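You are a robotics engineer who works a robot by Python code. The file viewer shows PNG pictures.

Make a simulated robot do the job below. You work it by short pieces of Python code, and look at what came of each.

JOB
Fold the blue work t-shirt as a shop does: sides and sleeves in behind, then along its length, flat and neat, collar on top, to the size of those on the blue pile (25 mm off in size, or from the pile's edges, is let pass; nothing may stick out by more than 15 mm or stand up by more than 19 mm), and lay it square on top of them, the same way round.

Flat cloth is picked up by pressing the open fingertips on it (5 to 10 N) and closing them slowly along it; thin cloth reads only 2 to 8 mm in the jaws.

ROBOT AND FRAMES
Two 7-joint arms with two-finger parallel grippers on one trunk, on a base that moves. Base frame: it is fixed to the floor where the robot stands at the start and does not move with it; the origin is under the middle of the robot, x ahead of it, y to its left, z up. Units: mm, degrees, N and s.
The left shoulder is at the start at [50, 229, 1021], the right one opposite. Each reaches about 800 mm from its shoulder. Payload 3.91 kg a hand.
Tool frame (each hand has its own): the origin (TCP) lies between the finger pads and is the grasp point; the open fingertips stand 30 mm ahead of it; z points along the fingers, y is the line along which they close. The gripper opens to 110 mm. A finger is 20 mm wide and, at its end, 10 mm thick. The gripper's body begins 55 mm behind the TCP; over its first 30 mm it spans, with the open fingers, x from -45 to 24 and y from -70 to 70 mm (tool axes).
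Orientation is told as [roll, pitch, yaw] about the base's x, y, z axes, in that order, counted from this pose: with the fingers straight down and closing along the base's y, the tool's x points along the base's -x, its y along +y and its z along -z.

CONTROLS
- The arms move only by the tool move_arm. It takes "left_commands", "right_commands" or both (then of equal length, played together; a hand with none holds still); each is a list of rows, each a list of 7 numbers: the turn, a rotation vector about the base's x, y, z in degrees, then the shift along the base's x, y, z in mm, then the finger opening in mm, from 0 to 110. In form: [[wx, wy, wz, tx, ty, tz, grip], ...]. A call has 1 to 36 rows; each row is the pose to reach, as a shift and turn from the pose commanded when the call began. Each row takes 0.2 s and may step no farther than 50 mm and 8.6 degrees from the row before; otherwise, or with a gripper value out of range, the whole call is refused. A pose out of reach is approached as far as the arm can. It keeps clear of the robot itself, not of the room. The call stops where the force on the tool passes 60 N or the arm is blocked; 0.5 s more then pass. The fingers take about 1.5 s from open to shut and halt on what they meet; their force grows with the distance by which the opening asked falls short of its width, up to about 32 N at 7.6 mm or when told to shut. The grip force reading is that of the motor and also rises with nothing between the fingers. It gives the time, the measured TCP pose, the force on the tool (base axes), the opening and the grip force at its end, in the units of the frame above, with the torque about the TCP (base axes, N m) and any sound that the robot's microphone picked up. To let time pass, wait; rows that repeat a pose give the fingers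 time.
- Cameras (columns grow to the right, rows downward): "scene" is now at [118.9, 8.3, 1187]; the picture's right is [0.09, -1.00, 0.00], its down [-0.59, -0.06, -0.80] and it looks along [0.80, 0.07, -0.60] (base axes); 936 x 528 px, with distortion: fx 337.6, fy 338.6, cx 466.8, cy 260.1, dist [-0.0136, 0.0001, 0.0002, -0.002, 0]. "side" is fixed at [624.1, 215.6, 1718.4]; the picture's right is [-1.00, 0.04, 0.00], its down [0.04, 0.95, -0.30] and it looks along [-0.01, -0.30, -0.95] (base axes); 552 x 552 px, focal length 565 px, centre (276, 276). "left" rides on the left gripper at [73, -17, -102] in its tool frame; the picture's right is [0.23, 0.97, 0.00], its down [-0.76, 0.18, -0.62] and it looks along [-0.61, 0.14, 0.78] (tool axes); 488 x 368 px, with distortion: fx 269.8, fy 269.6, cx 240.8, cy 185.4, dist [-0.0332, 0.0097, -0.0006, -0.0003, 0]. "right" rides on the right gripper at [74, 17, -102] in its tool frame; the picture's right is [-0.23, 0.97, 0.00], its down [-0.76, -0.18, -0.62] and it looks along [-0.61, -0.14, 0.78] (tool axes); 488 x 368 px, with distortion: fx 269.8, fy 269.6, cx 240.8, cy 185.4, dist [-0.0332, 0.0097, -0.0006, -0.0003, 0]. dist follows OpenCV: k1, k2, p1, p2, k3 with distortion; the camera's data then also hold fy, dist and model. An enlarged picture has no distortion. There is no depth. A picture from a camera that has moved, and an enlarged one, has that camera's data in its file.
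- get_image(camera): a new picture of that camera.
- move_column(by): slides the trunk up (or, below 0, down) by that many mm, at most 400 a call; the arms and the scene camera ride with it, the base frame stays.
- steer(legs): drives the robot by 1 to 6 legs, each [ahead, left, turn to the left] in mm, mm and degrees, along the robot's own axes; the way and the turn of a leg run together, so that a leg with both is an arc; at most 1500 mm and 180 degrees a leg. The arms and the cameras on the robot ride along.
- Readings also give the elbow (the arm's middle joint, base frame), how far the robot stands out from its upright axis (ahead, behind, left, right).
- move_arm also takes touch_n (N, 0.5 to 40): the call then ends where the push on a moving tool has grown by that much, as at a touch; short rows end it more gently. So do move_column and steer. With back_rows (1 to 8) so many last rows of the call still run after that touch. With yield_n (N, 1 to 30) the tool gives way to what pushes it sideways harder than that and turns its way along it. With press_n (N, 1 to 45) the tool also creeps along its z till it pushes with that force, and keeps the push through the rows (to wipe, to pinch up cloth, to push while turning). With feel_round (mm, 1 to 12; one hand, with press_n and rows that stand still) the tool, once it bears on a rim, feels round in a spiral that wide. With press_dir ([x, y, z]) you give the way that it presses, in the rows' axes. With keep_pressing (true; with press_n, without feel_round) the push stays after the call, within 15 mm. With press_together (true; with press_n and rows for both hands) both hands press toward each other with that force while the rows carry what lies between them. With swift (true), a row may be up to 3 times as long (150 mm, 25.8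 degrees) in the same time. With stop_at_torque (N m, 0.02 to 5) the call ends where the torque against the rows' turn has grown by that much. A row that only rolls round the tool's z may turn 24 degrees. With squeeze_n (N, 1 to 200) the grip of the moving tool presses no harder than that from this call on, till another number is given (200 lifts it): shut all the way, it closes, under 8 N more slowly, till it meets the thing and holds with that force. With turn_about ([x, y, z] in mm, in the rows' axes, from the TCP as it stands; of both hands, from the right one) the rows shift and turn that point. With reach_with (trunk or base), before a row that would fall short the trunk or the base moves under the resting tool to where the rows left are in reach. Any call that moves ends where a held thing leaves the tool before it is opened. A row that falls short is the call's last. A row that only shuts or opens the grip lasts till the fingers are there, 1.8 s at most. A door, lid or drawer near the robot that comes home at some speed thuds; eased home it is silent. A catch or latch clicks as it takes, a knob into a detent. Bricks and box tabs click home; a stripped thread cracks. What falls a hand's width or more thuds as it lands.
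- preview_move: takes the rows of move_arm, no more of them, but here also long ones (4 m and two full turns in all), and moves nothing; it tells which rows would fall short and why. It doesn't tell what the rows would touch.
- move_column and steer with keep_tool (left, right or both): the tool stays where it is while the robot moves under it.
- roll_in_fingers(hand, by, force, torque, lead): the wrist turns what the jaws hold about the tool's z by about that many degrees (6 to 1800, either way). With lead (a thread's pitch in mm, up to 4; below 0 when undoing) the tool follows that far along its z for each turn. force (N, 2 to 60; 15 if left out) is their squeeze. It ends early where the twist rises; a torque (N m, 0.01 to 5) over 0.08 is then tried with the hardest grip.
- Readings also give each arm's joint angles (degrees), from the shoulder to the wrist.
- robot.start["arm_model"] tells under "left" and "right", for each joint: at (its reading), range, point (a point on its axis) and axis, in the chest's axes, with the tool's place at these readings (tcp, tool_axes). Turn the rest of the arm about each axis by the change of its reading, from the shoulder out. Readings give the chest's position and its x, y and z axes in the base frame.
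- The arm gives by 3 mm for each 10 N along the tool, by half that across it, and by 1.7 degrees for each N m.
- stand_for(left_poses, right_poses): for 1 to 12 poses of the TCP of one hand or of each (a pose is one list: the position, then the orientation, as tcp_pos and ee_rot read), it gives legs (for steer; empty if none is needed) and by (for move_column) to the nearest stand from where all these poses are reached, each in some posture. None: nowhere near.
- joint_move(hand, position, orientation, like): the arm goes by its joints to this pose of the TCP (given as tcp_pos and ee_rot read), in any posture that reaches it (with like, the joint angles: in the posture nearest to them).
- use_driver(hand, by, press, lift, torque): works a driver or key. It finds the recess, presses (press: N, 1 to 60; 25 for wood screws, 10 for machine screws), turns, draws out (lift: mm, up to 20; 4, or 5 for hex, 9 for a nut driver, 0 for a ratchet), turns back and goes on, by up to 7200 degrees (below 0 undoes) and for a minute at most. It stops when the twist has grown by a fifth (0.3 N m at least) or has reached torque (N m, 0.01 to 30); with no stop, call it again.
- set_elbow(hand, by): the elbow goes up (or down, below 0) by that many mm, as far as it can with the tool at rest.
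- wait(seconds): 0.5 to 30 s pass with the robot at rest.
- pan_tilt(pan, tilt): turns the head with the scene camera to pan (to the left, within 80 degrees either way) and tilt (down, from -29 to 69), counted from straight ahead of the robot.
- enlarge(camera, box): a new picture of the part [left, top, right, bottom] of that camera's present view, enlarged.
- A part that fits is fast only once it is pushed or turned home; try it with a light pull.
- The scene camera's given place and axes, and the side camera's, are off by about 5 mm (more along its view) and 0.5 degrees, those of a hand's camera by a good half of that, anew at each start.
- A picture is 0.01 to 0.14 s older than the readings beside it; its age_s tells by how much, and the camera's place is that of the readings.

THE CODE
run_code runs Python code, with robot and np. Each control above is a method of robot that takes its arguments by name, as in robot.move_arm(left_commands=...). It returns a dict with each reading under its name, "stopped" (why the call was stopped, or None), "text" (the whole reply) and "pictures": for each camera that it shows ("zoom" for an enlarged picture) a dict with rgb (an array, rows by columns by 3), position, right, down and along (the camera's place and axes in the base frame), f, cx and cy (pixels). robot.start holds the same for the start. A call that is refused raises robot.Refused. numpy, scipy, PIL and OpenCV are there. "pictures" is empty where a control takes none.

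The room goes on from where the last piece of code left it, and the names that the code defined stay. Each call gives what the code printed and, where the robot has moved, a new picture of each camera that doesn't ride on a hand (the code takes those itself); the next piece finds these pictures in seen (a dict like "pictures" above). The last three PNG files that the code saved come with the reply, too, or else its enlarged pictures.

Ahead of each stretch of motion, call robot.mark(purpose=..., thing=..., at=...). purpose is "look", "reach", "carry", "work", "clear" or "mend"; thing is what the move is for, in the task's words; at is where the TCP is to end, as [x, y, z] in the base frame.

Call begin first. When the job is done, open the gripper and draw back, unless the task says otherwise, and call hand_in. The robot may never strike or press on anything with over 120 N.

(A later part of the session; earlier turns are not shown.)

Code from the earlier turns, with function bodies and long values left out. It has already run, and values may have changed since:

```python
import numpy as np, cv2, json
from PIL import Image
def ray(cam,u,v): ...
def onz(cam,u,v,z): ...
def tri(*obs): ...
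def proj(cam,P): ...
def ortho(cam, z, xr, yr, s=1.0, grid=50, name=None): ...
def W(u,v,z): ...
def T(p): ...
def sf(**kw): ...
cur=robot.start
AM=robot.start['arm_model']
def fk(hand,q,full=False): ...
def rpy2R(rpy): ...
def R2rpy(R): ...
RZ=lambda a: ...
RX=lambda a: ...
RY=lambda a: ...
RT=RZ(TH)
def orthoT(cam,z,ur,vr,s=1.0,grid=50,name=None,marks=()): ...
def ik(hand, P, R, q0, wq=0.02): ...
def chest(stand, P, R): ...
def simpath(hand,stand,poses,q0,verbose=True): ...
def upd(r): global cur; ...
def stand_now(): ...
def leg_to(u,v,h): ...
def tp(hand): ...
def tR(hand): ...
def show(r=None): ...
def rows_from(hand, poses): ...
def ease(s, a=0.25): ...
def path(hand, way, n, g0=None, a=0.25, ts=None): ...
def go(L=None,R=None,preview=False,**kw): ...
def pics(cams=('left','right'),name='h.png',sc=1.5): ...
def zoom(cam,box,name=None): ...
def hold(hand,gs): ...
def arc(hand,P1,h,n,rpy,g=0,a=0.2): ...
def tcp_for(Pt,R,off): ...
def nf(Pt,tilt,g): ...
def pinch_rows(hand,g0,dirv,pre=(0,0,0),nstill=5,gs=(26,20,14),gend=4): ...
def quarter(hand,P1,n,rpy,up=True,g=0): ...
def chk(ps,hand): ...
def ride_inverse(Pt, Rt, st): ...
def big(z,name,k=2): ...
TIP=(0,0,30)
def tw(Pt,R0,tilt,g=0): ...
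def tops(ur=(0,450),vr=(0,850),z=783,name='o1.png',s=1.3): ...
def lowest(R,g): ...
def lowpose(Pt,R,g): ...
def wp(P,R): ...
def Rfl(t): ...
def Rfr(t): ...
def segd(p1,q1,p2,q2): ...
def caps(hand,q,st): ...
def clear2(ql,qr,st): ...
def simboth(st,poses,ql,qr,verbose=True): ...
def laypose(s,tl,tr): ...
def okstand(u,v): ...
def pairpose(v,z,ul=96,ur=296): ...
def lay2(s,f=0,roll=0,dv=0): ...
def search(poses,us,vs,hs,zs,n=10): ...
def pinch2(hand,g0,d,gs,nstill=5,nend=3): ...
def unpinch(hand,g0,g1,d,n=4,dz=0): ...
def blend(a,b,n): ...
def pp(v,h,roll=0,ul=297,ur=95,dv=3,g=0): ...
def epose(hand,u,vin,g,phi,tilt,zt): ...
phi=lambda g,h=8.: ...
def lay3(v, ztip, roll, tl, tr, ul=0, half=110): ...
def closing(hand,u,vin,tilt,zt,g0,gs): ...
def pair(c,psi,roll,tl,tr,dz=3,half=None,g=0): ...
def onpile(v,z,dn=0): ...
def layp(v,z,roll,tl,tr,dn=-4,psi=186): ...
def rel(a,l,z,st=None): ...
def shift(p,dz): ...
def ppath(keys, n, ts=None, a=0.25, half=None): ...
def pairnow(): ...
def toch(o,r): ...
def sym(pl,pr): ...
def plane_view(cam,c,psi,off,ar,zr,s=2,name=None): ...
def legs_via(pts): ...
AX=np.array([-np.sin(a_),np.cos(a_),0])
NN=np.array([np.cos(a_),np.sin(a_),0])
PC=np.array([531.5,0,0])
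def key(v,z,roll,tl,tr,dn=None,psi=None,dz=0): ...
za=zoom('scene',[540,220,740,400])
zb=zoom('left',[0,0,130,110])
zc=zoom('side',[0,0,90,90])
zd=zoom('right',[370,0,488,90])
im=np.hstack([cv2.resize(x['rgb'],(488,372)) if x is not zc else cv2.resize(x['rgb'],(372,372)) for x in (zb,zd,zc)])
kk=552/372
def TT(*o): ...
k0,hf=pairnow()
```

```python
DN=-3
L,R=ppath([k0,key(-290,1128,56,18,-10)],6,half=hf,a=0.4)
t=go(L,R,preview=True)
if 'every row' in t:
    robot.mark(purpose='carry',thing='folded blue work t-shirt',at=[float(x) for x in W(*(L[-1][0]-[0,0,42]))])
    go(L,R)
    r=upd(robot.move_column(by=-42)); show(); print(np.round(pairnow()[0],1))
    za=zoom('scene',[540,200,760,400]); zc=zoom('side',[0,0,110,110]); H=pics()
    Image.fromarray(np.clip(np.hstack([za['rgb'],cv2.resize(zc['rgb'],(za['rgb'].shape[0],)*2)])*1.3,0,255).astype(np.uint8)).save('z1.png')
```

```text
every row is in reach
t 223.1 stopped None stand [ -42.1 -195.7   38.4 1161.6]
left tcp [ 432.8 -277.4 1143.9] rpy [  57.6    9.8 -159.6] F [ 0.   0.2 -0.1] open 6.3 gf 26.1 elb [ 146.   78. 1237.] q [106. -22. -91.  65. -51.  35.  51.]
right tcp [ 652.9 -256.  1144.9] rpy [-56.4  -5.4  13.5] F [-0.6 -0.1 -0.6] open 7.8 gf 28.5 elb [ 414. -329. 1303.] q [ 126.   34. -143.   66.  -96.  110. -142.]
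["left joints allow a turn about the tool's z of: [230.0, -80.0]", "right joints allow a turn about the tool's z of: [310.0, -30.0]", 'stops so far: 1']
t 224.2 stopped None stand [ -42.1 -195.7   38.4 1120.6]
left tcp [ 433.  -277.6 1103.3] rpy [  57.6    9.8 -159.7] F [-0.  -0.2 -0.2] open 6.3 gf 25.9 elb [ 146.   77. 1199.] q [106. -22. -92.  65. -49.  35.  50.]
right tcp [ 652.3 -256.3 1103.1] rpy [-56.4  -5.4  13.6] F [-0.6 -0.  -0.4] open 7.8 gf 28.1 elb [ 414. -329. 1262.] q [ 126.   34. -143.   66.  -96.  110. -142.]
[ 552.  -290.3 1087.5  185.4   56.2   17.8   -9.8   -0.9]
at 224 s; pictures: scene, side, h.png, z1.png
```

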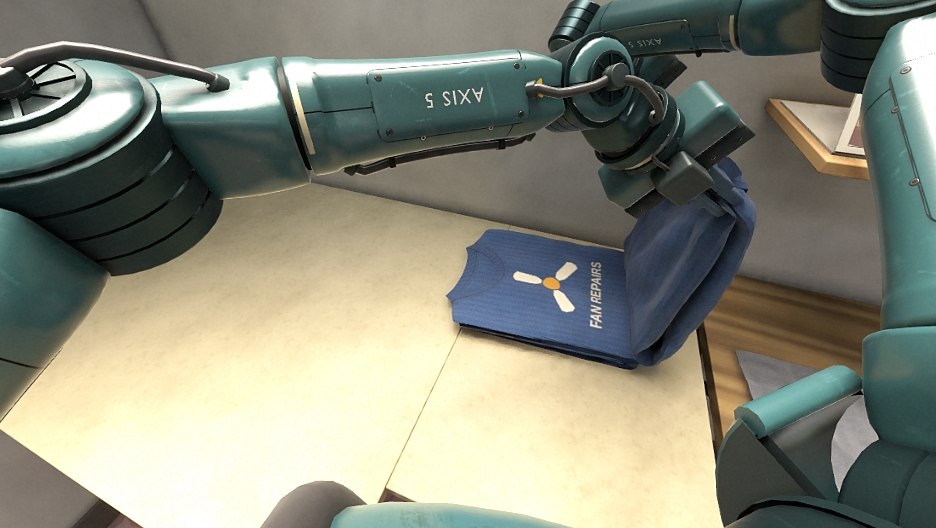

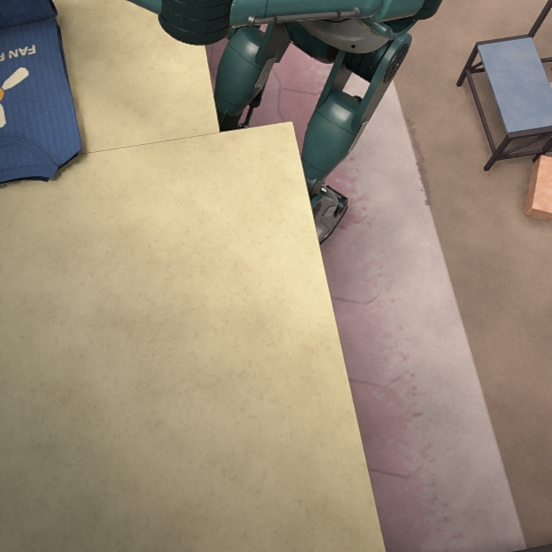

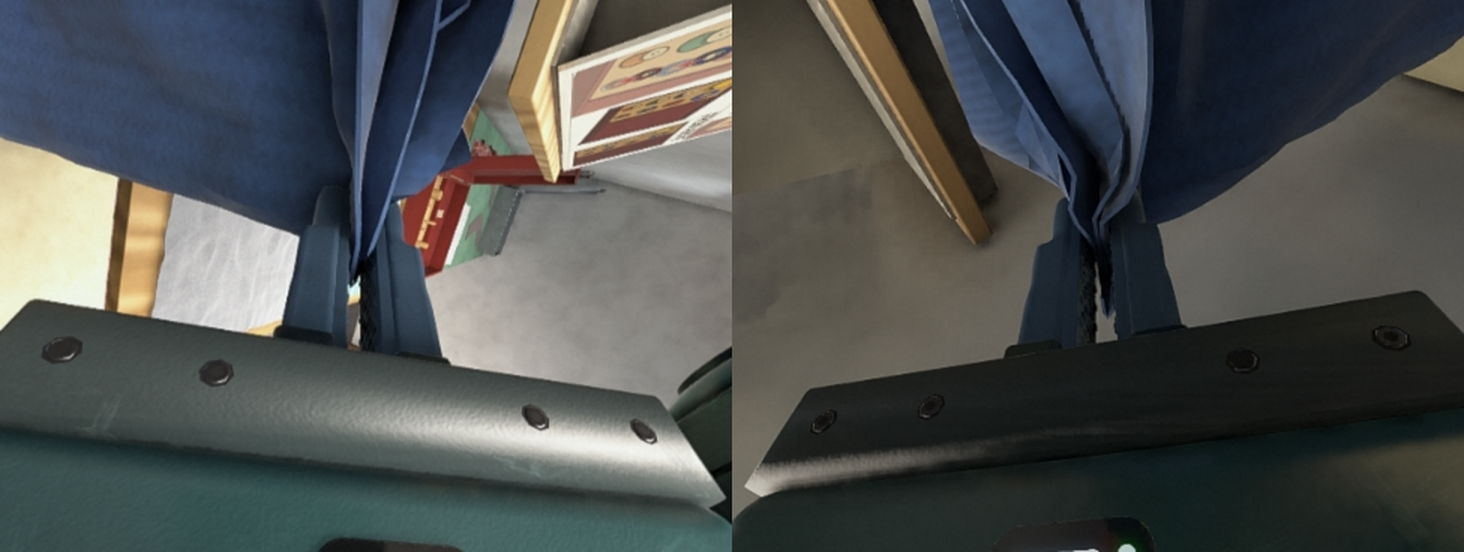

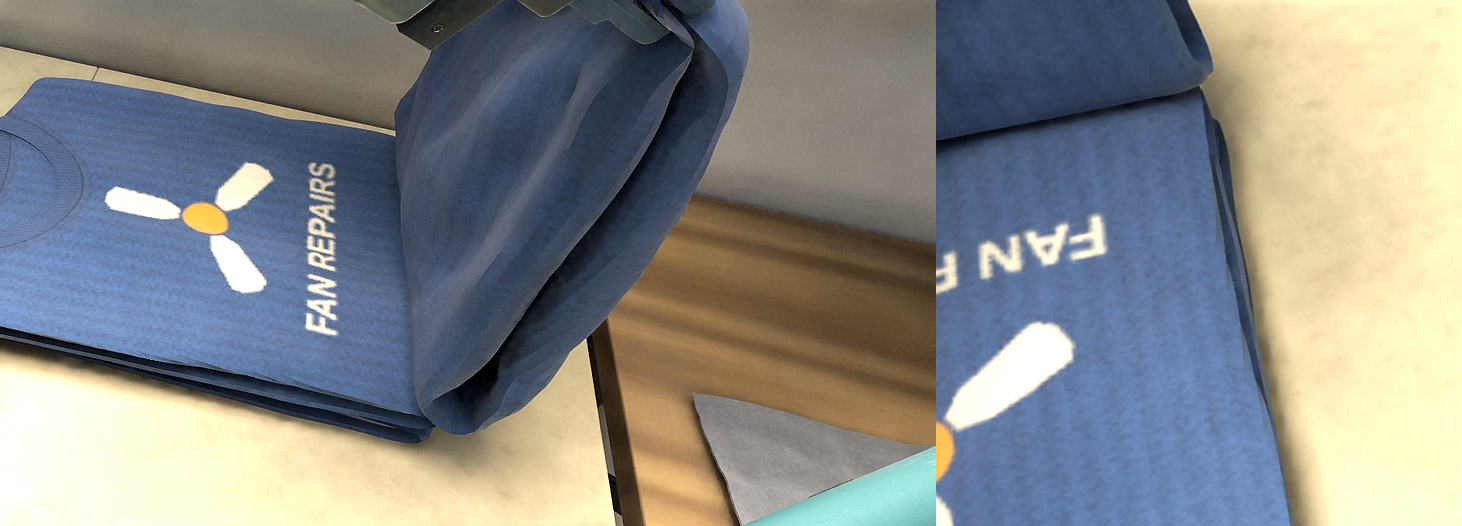

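```python
k0,hf=pairnow()
keys=[k0,key(-240,1066,53,18,-10),key(-172,1020,47,17,-9),key(-108,962,41,17,-9)]
rest=[keys[-1],key(-58,903,34,17,-9),key(-27,858,27,17,-9),key(-18,840,22,17,-9)]
L,R=ppath(keys,16,half=hf,a=0.3); L2,R2=ppath(rest,8,half=hf)
print(chk(L,'left'),chk(R,'right'))
t=go(L+L2,R+R2,preview=True)
t=go(L,R,preview=True)
if 'every row' in t:
    robot.mark(purpose='carry',thing='folded blue work t-shirt',at=[float(x) for x in W(*L[-1][0])])
    go(L,R); print(np.round(pairnow()[0],1))
    za=zoom('scene',[440,190,700,400]); zc=zoom('side',[0,0,130,130]); H=pics()
    Image.fromarray(np.clip(np.hstack([za['rgb'],cv2.resize(zc['rgb'],(za['rgb'].shape[0],)*2)])*1.3,0,255).astype(np.uint8)).save('z1.png')
```

```text
(np.float64(19.4), np.float64(1.6)) (np.float64(19.3), np.float64(1.6))
right hand would fall short: row 20, 21, 22, 23, 24 (row 20: the arm is stretched; short by 26.0 mm and 3.0 degrees; no clear posture reaches the last pose from here; it does with the base 100.0 mm ahead and 0.0 to the left; it does with the tool turned by [25.0, -13.0, 11.0] degrees about the base axes; with reach_with the robot looks for a place from which the rows are in reach)
every row is in reach
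t 228.4 stopped None stand [ -42.1 -195.7   38.4 1120.6]
left tcp [419.3 -99.8 982.4] rpy [  42.3   12.9 -163.5] F [-0.1 -0.3 -0.1] open 6.3 gf 26.1 elb [ 108.  182. 1166.] q [  99.   -2. -102.   77.  -55.   41.   38.]
right tcp [638.6 -79.4 984.3] rpy [-41.5  -7.   11.2] F [-0.4 -0.1 -0.4] open 7.8 gf 28.0 elb [ 401. -184. 1162.] q [ 100.   10. -131.   30.  -86.  104. -138.]
["left joints allow a turn about the tool's z of: [210.0, -190.0]", "right joints allow a turn about the tool's z of: [310.0, -30.0]", 'stops so far: 1']
[ 537.5 -108.1  960.8  185.1   41.1   17.1   -9.3    1.2]
at 228 s; pictures: scene, side, h.png, z1.png
```

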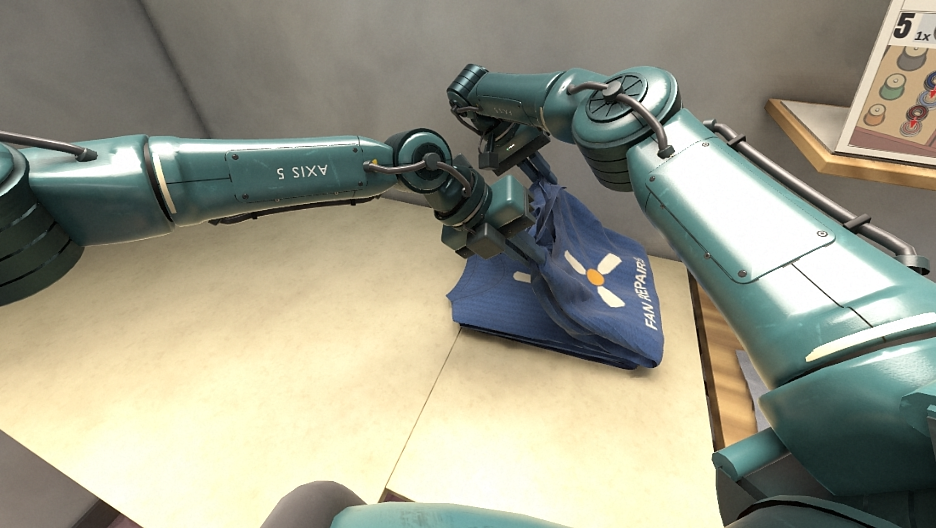

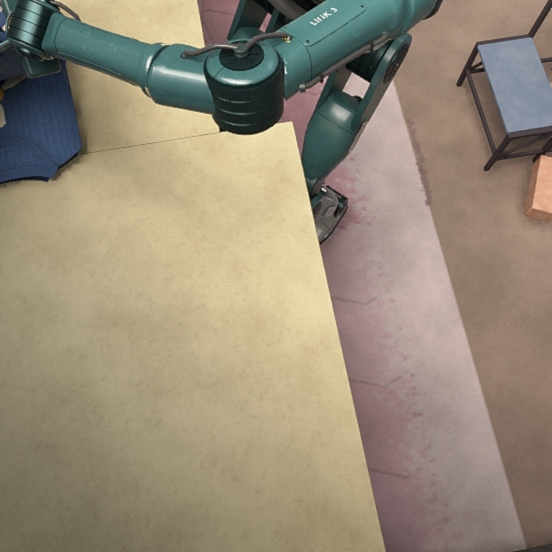

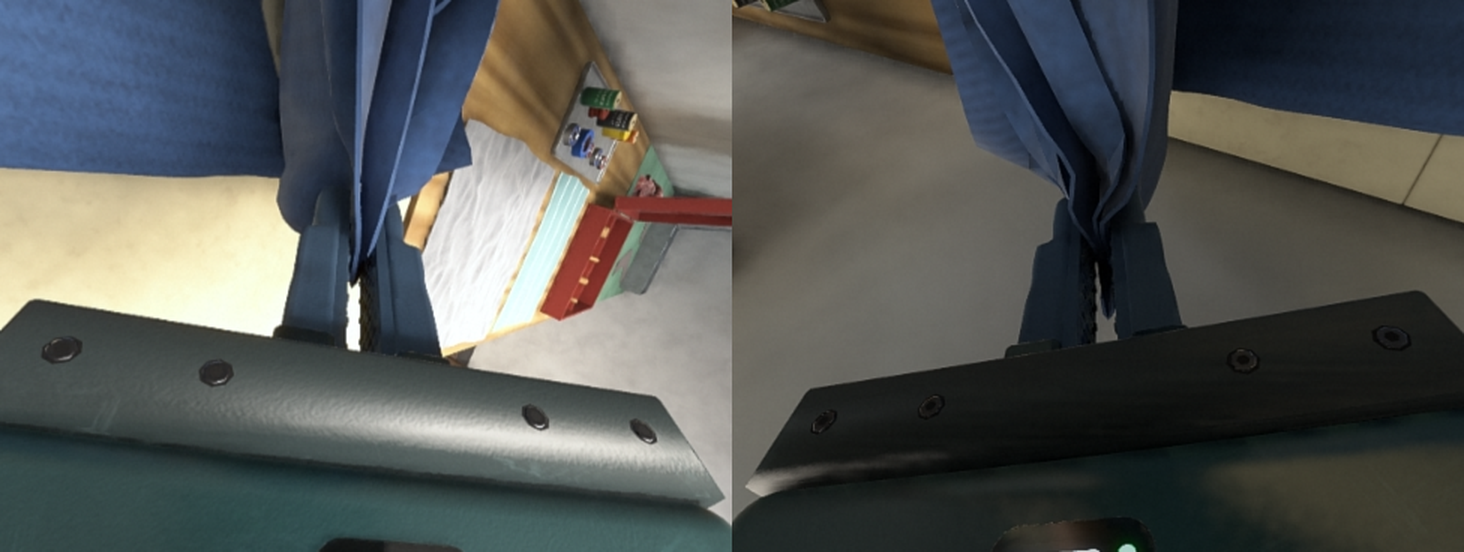

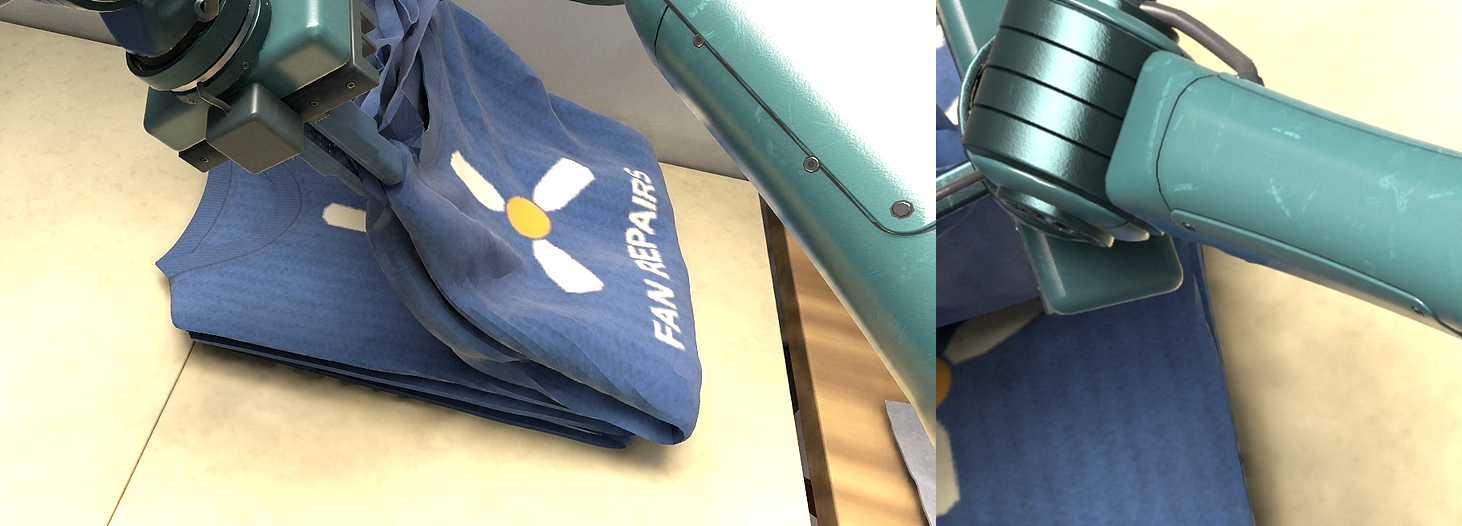

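```python
def onplane(cam,x,y,dn):
    o,r=ray(cam,x,y); o=T(o); r=RT.T@r; t=(dn-(o-PC)@NN)/(r@NN); return o+r*t
for n,(x,y) in (('packet fold end',(694,428)),('packet low',(672,444)),('packet top',(660,412)),('pile bottom corner',(628,446)),('pile collar corner',(177,327)),('edge a',(560,385)),('edge b',(470,335))):
    print(n,[onplane(za,x,y,d).round() for d in (-145,-135)])
for z_ in (825,835): print(z_,[T(onz(za,x,y,z_)).round() for x,y in ((701,385),(690,290),(672,210),(655,145))])
im=orthoT(za,832,(330,760),(-400,100),1.7,50,'o1.png')
k0,hf=pairnow()
for rolls,tl,tr in (((24,14,8),17,-9),((28,18,12),19,-12),((30,22,15),21,-14)):
    keys=[k0,key(-55,915,rolls[0],tl,tr),key(-22,865,rolls[1],tl,tr),key(-13,840,rolls[2],tl,tr)]
    L,R=ppath(keys,10,half=hf); L2,R2=ppath([keys[-1],key(45,835,-5,tl,tr)],4,half=hf); print(rolls,tl,tr); go(L+L2,R+R2,preview=True)
```

```text
packet fold end [array([ 412., -322.,  834.]), array([ 423., -327.,  821.])]
packet low [array([ 412., -317.,  813.]), array([ 423., -322.,  800.])]
packet top [array([ 411., -301.,  842.]), array([ 421., -305.,  829.])]
pile bottom corner [array([ 410., -296.,  801.]), array([ 421., -300.,  787.])]
pile collar corner [array([386.,  -1., 815.]), array([396.,   3., 801.])]
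edge a [array([ 406., -243.,  846.]), array([ 416., -246.,  833.])]
edge b [array([ 401., -185.,  873.]), array([ 411., -186.,  861.])]
825 [array([ 454., -331.,  825.]), array([ 536., -328.,  825.]), array([ 618., -319.,  825.]), array([ 697., -308.,  825.])]
835 [array([ 445., -327.,  835.]), array([ 526., -324.,  835.]), array([ 606., -315.,  835.]), array([ 683., -304.,  835.])]
(24, 14, 8) 17 -9
every row is in reach
(28, 18, 12) 19 -12
every row is in reach
(30, 22, 15) 21 -14
every row is in reach
at 231 s; pictures: scene, side, o1.png
```

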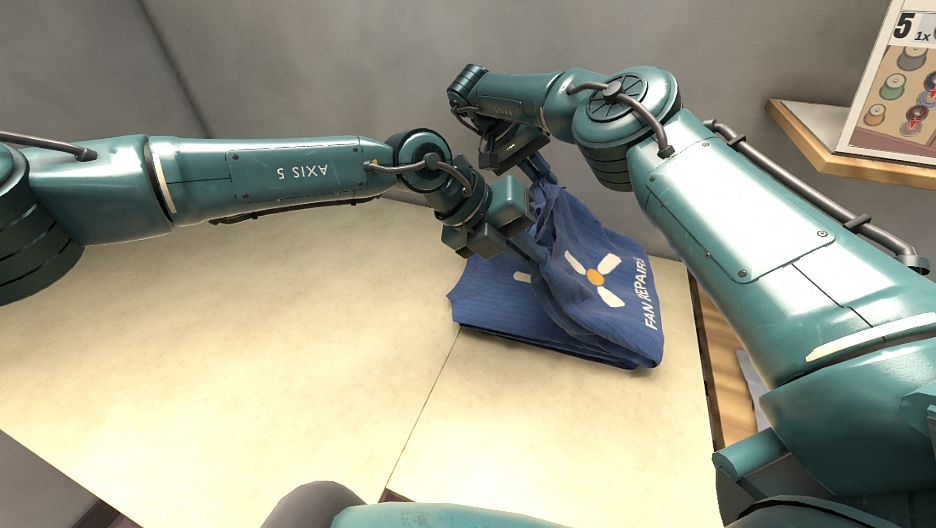

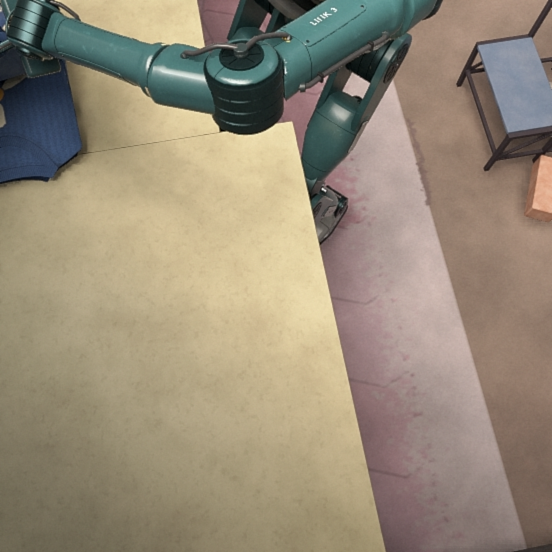

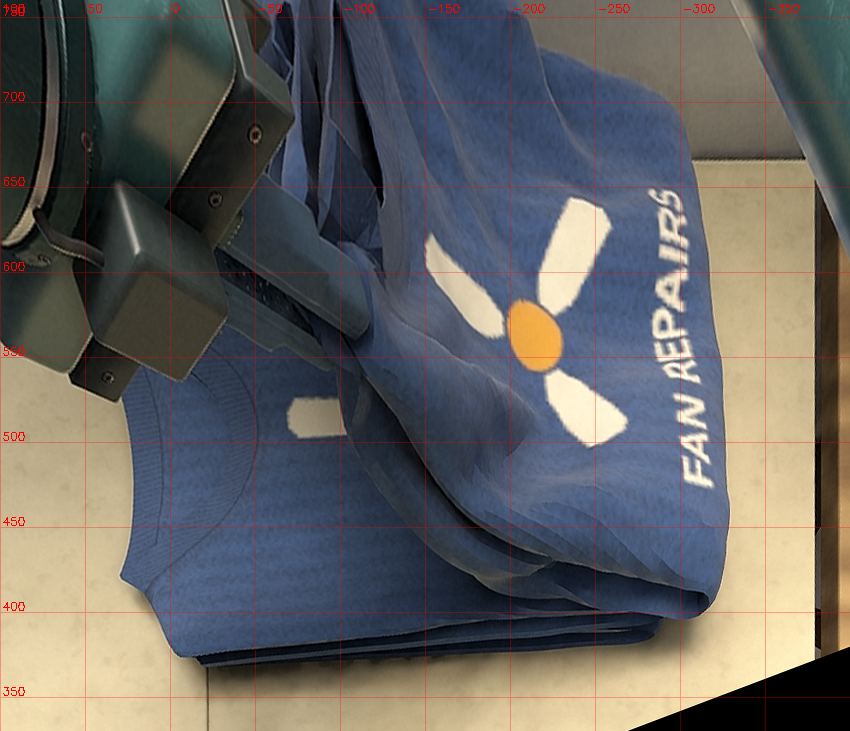

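```python
keys=[k0,key(-78,950,29,18,-10),key(-44,905,23,18,-10)]
L,R=ppath(keys,10,half=hf,a=0.3); print(chk(L,'left'),chk(R,'right'))
t=go(L,R,preview=True)
if 'every row' in t:
    robot.mark(purpose='carry',thing='folded blue work t-shirt',at=[float(x) for x in W(*L[-1][0])])
    go(L,R); print(np.round(pairnow()[0],1))
    za=zoom('scene',[440,190,700,400]); zc=zoom('side',[0,0,190,190]); H=pics()
    Image.fromarray(np.clip(np.hstack([za['rgb'],cv2.resize(zc['rgb'],(za['rgb'].shape[0],)*2)])*1.3,0,255).astype(np.uint8)).save('z1.png')
    im=orthoT(za,834,(330,760),(-400,100),1.7,50,'o1.png')
```

```text
(np.float64(16.7), np.float64(3.1)) (np.float64(16.7), np.float64(3.1))
every row is in reach
t 235.7 stopped None stand [ -42.1 -195.7   38.4 1120.6]
left tcp [413.9 -44.4 931.4] rpy [  23.7   16.4 -167.4] F [-0.1 -0.4 -0.5] open 6.3 gf 25.8 elb [ 108.  173. 1192.] q [ 105.   -3. -113.   78.  -64.   42.   42.]
right tcp [633.8 -24.4 932.2] rpy [-23.1  -8.9   9.3] F [-0.3 -0.2 -0.4] open 7.8 gf 28.9 elb [ 402. -183. 1143.] q [  96.   10. -123.   29.  -82.   91. -133.]
["left joints allow a turn about the tool's z of: [220.0, -170.0]", "right joints allow a turn about the tool's z of: [300.0, -40.0]", 'stops so far: 1']
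[532.  -44.9 905.  185.1  22.6  18.   -9.8  -0.1]
at 236 s; pictures: scene, side, h.png, z1.png, o1.png
```

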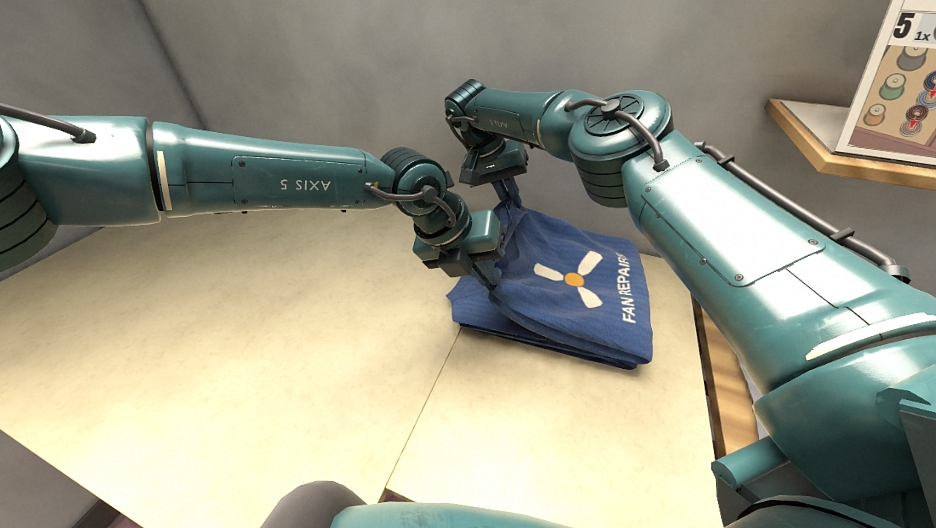

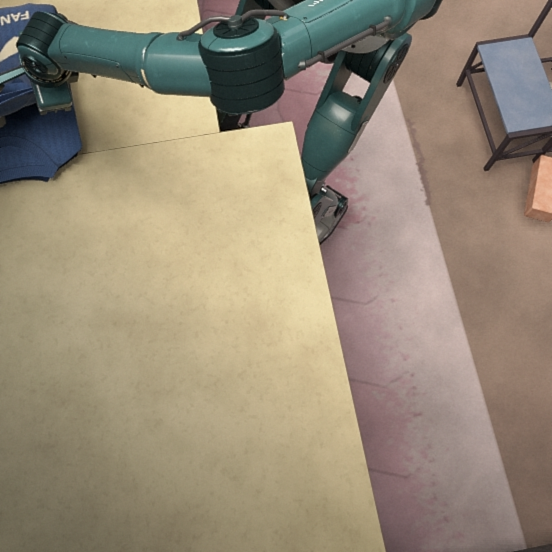

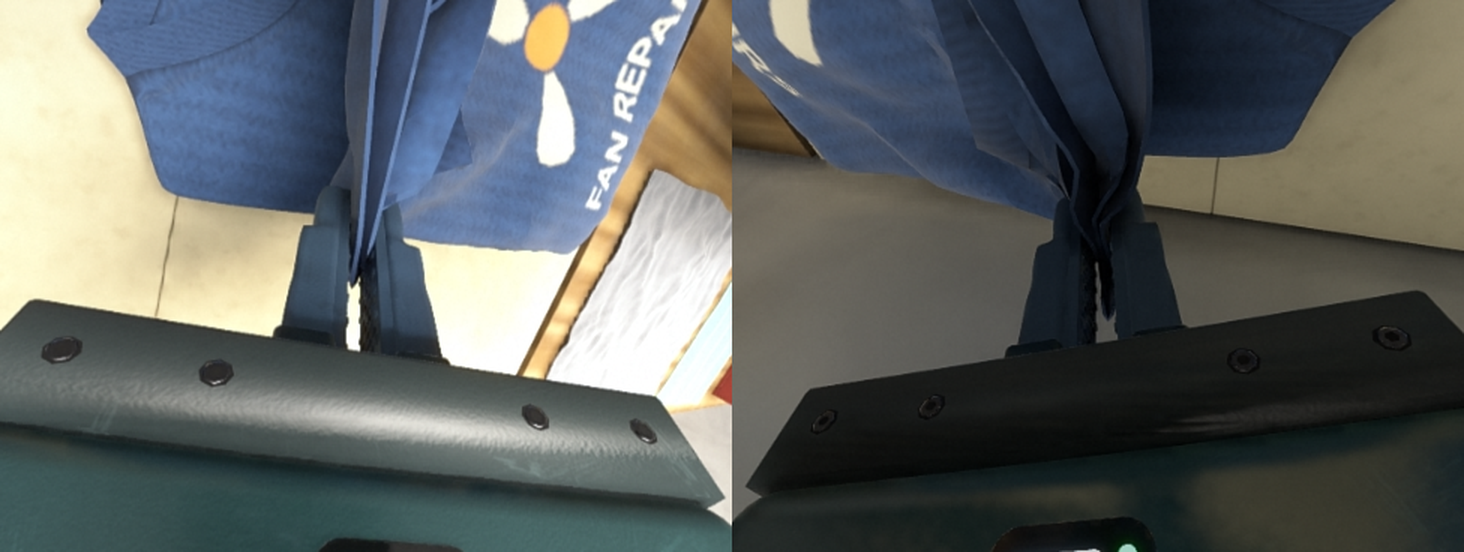

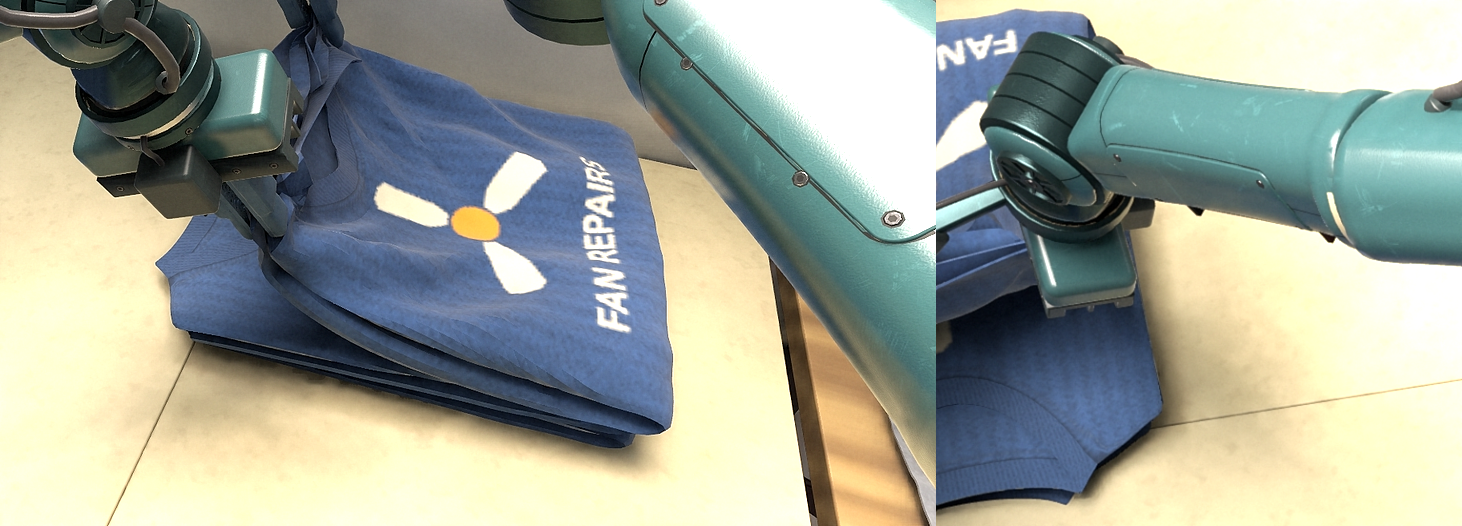

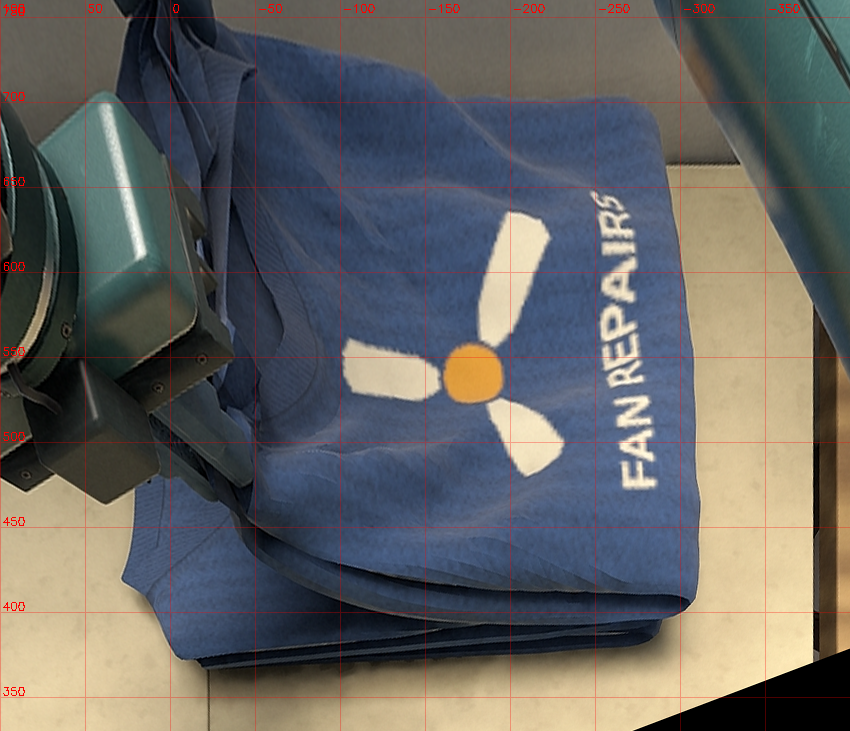

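```python
kk=552/526
for n,l,s_,c in (('near shoulder corner',(166,190),(177,327),(1162-936,412)),('near neck corner',(88,32),(156,263),(1078-936,497)),('near seam',(127,77),(170,276),(1097-936,457))):
    a=(H['left'],l[0]/1.5,l[1]/1.5); b=(za,*s_); d=(zc,c[0]*kk,c[1]*kk)
    print(n,'left+scene',TT(a,b),'left+side',TT(a,d),'scene+side',TT(b,d))
for z_ in (808,815):
    print(z_,'L',T(onz(H['left'],166/1.5,190/1.5,z_)).round(),T(onz(H['left'],310/1.5,212/1.5,z_)).round(),'R',T(onz(H['right'],(1287-732)/1.5,149/1.5,z_)).round(),T(onz(H['right'],(1145-732)/1.5,156/1.5,z_)).round(),T(onz(H['right'],(1352-732)/1.5,35/1.5,z_)).round())
print('table seam: left',T(onz(H['left'],176/1.5,198/1.5,780)).round(),T(onz(H['left'],158/1.5,315/1.5,780)).round(),' right',T(onz(H['right'],(1218-732)/1.5,158/1.5,782)).round(),T(onz(H['right'],(1214-732)/1.5,213/1.5,782)).round())
print((tp('left')+tR('left')@TIP).round(1),(tp('right')+tR('right')@TIP).round(1))
```

```text
near shoulder corner left+scene (array([396.,   3., 801.]), [0.1, 0.1]) left+side (array([395.,   1., 820.]), [6.4, 6.4]) scene+side (array([388.,  -3., 818.]), [3.5, 3.5])
near neck corner left+scene (array([459.,  46., 786.]), [0.7, 0.7]) left+side (array([455.,  42., 809.]), [3.1, 3.1]) scene+side (array([450.,  40., 802.]), [4.2, 4.2])
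near seam left+scene (array([445.,  28., 793.]), [0.7, 0.7]) left+side (array([440.,  24., 821.]), [6.2, 6.2]) scene+side (array([432.,  20., 814.]), [4.1, 4.1])
808 L [398.   4. 808.] [402. -76. 808.] R [668.  31. 808.] [681. -45. 808.] [614.  44. 808.]
815 L [399.   4. 815.] [404. -73. 815.] R [664.  31. 815.] [676. -42. 815.] [612.  43. 815.]
table seam: left [388.  -4. 780.] [311.  -5. 780.]  right [696.  -5. 782.] [741.  -4. 782.]
[424.1 -54.5 905. ] [639.9 -35.3 904.9]
at 236 s; pictures: none, as the robot has not moved
```

```python
k0,hf=pairnow()
def two(k,rl,rr):
    a=pair(k[:3],k[3],rl,k[5],k[6],k[7],half=hf)[0]; b=pair(k[:3],k[3],rr,k[5],k[6],k[7],half=hf)[1]; return a,b
for rr,tl,tr in ((16,18,-11),(14,18,-11),(12,18,-11)):
    w=[two(key(-26,870,0,tl,tr),24,rr+4),two(key(-19,838,0,tl,tr),24,rr)]
    L=path('left',[x[0] for x in w],8,g0=0,a=0.3); R=path('right',[x[1] for x in w],8,g0=0,a=0.3)
    t=go(L,R,preview=True)
    if 'every row' in t: break
print(rr,chk(L,'left'),chk(R,'right'))
if 'every row' in t:
    robot.mark(purpose='carry',thing='folded blue work t-shirt',at=[float(x) for x in W(*L[-1][0])])
    go(L,R); print(np.round(pairnow()[0],1))
    za=zoom('scene',[420,190,680,400]); zc=zoom('side',[0,0,190,190]); H=pics()
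    Image.fromarray(np.clip(np.hstack([za['rgb'],cv2.resize(zc['rgb'],(za['rgb'].shape[0],)*2)])*1.3,0,255).astype(np.uint8)).save('z1.png')
    im=orthoT(za,834,(330,760),(-400,100),1.7,50,'o1.png')
```

```text
every row is in reach
16 (np.float64(12.9), np.float64(0.4)) (np.float64(12.4), np.float64(1.5))
t 239.3 stopped None stand [ -42.1 -195.7   38.4 1120.6]
left tcp [411.5 -17.9 864.6] rpy [  25.4   16.5 -167.1] F [-0.1 -0.9  0.6] open 6.3 gf 25.8 elb [ 107.  190. 1146.] q [  96.   -1. -116.   76.  -67.   37.   37.]
right tcp [631.9  -1.8 866.4] rpy [-16.4 -10.8   8.2] F [-0.7 -0.5  0.7] open 7.8 gf 29.0 elb [ 399. -176. 1107.] q [  89.    9. -121.   26.  -82.   81. -130.]
["left joints allow a turn about the tool's z of: [210.0, -180.0]", "right joints allow a turn about the tool's z of: [300.0, -40.0]", 'stops so far: 1']
[530.2 -19.1 838.6 185.1  20.2  18.2 -11.2  -0.5]
at 239 s; pictures: scene, side, h.png, z1.png, o1.png
```

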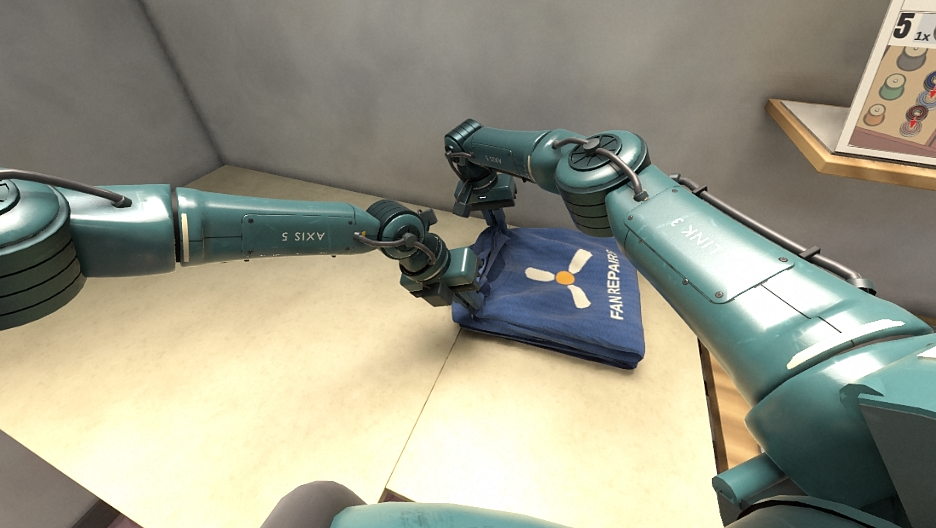

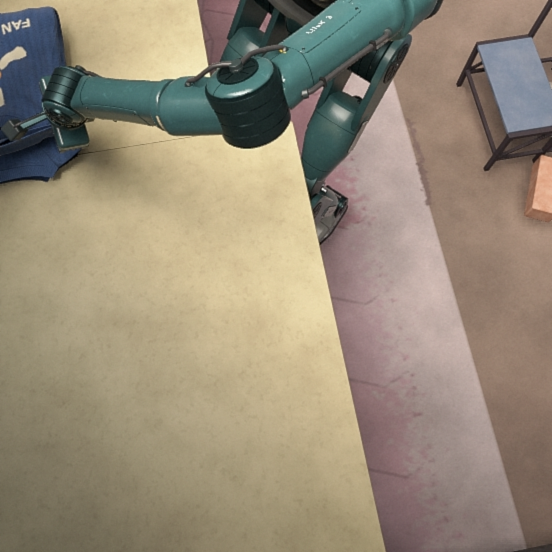

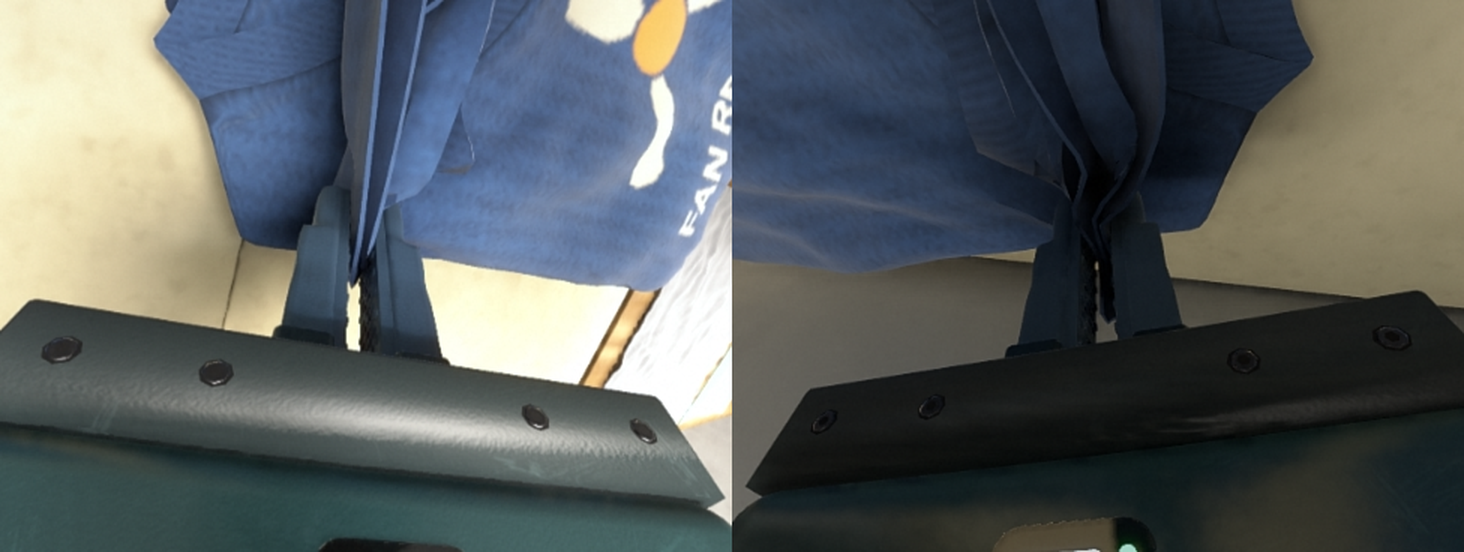

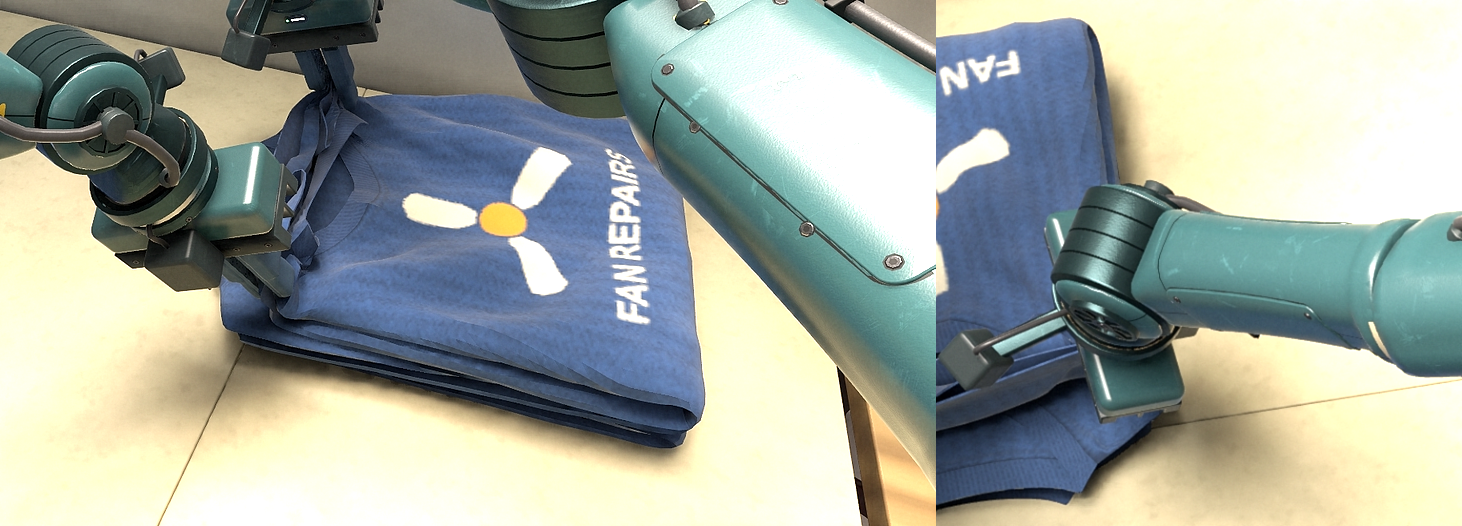

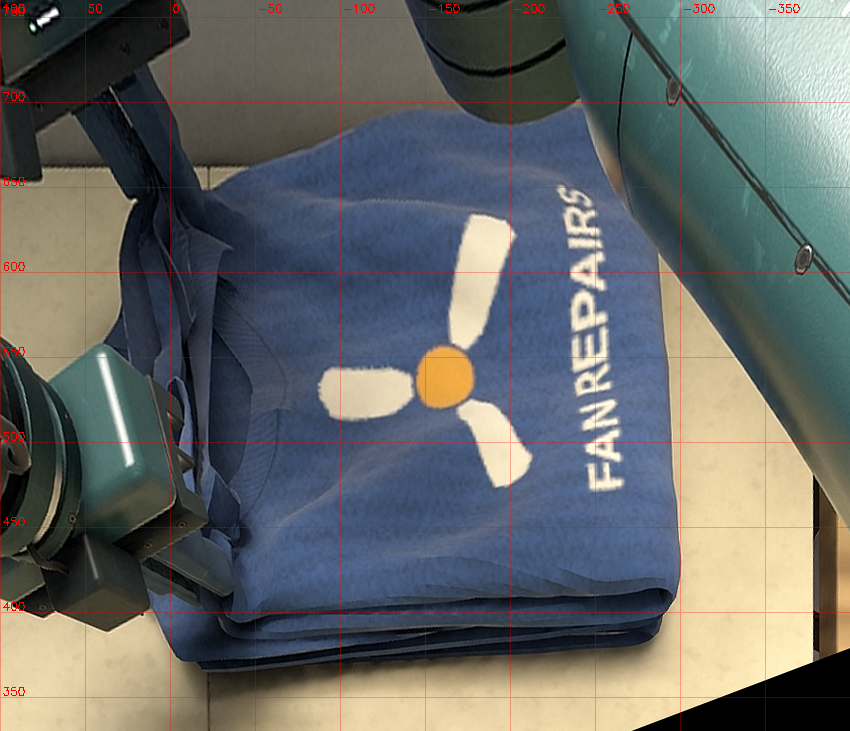

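```python
def Rof(hand,roll,tilt,psi=185.2): return RZ(psi)@RX(roll)@rpy2R((0,tilt,0 if hand=='left' else 180))
def fpose(hand,uv,zlow,R,g):
    # pose by the -v finger: pad tip centre at uv, its lowest corner at zlow
    s=1 if hand=='left' else -1
    P=np.array([uv[0],uv[1],0.])-R@np.array([0,s*g/2,30.])
    c=np.array([[x,s*y,30] for x in (-10,10) for y in (g/2,g/2+10)])@R.T
    P[2]=zlow-c[:,2].min(); return P,R,g
def fnow(hand):
    s=1 if hand=='left' else -1; g=cur[hand+'_opening']; R=tR(hand); P=tp(hand)
    c=np.array([[x,s*y,30] for x in (-10,10) for y in (g/2,g/2+10)])@R.T
    return (P+R@np.array([0,s*g/2,30.]))[:2], P[2]+c[:,2].min()
out={}
for hand,r0,r1,tilt,inw in (('left',24,12,18,1),('right',16,-8,-11,-1)):
    uv,zl=fnow(hand); print(hand,uv.round(1),round(zl,1))
    rows=[fpose(hand,uv,zl+dz_,Rof(hand,r0-dr,tilt),g) for g,dz_,dr in ((11,1,0.5),(16,2,1),(21,3,2),(22,3,3))]
    for s in ease(np.arange(1,13)/12,0.25):
        d=78*s; z_=np.interp(d,[0,25,55,66,78],[zl+3,zl+2,zl-2,zl-1,zl+8])
        rows.append(fpose(hand,uv+AX[:2]*d+NN[:2]*inw*6*s,z_,Rof(hand,r0-3+(r1-r0+3)*s,tilt),22))
    for dz_ in (20,36,48,52):
        rows.append(fpose(hand,uv+AX[:2]*78+NN[:2]*inw*(6-dz_/8),zl+dz_,Rof(hand,r1,tilt),22))
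    out[hand]=rows
    print([round((p[0]+p[1]@lowest(p[1],p[2]))[2]) for p in rows],chk(rows,hand))
L,R=out['left'],out['right']
o=simboth(stand_now(),[((l[0],l[1]),(r[0],r[1])) for l,r in list(zip(L,R))[3::4]],cur['left_joint angles'],cur['right_joint angles'],verbose=False); print(o[2:])
t=go(L,R,preview=True)
if 'every row' in t and o[3]>8:
    robot.mark(purpose='work',thing='shoulder edge of the folded blue work t-shirt (let go and smooth flat)',at=[float(x) for x in W(*L[-1][0])])
    go(L,R)
    za=zoom('scene',[420,190,680,400]); zc=zoom('side',[0,0,200,200]); H=pics()
    Image.fromarray(np.clip(np.hstack([za['rgb'],cv2.resize(zc['rgb'],(za['rgb'].shape[0],)*2)])*1.3,0,255).astype(np.uint8)).save('z1.png')
    im=orthoT(za,834,(330,760),(-400,100),1.7,50,'o1.png')
```

```text
left [422.2 -31.6] 837.1
[830, 829, 828, 829, 829, 829, 829, 829, 829, 828, 827, 827, 829, 834, 837, 838, 850, 866, 878, 882] (np.float64(16.1), np.float64(1.0))
right [638.7 -13.2] 837.3
[833, 833, 833, 833, 833, 834, 835, 835, 836, 836, 836, 835, 836, 841, 844, 845, 857, 873, 885, 889] (np.float64(16.1), np.float64(2.3))
(np.float64(0.003364822370505233), 43)
every row is in reach
t 245.1 stopped None stand [ -42.1 -195.7   38.4 1120.6]
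left tcp [405.1  62.1 918. ] rpy [  12.2   17.5 -171.2] F [-0.4 -0.2 -0.1] open 21.3 gf 0.1 elb [  83.  205. 1197.] q [ 106.    4. -118.   78.  -67.   48.   34.]
right tcp [625.8  71.6 923.2] rpy [  8.1 -10.7   3.7] F [-0.2 -0.3 -0.2] open 21.7 gf 0.0 elb [ 409. -194. 1135.] q [  94.   13. -110.   32.  -76.   71. -128.]
["left joints allow a turn about the tool's z of: [210.0, -160.0]", "right joints allow a turn about the tool's z of: [300.0, -40.0]", 'stops so far: 1']
at 245 s; pictures: scene, side, h.png, z1.png, o1.png
```

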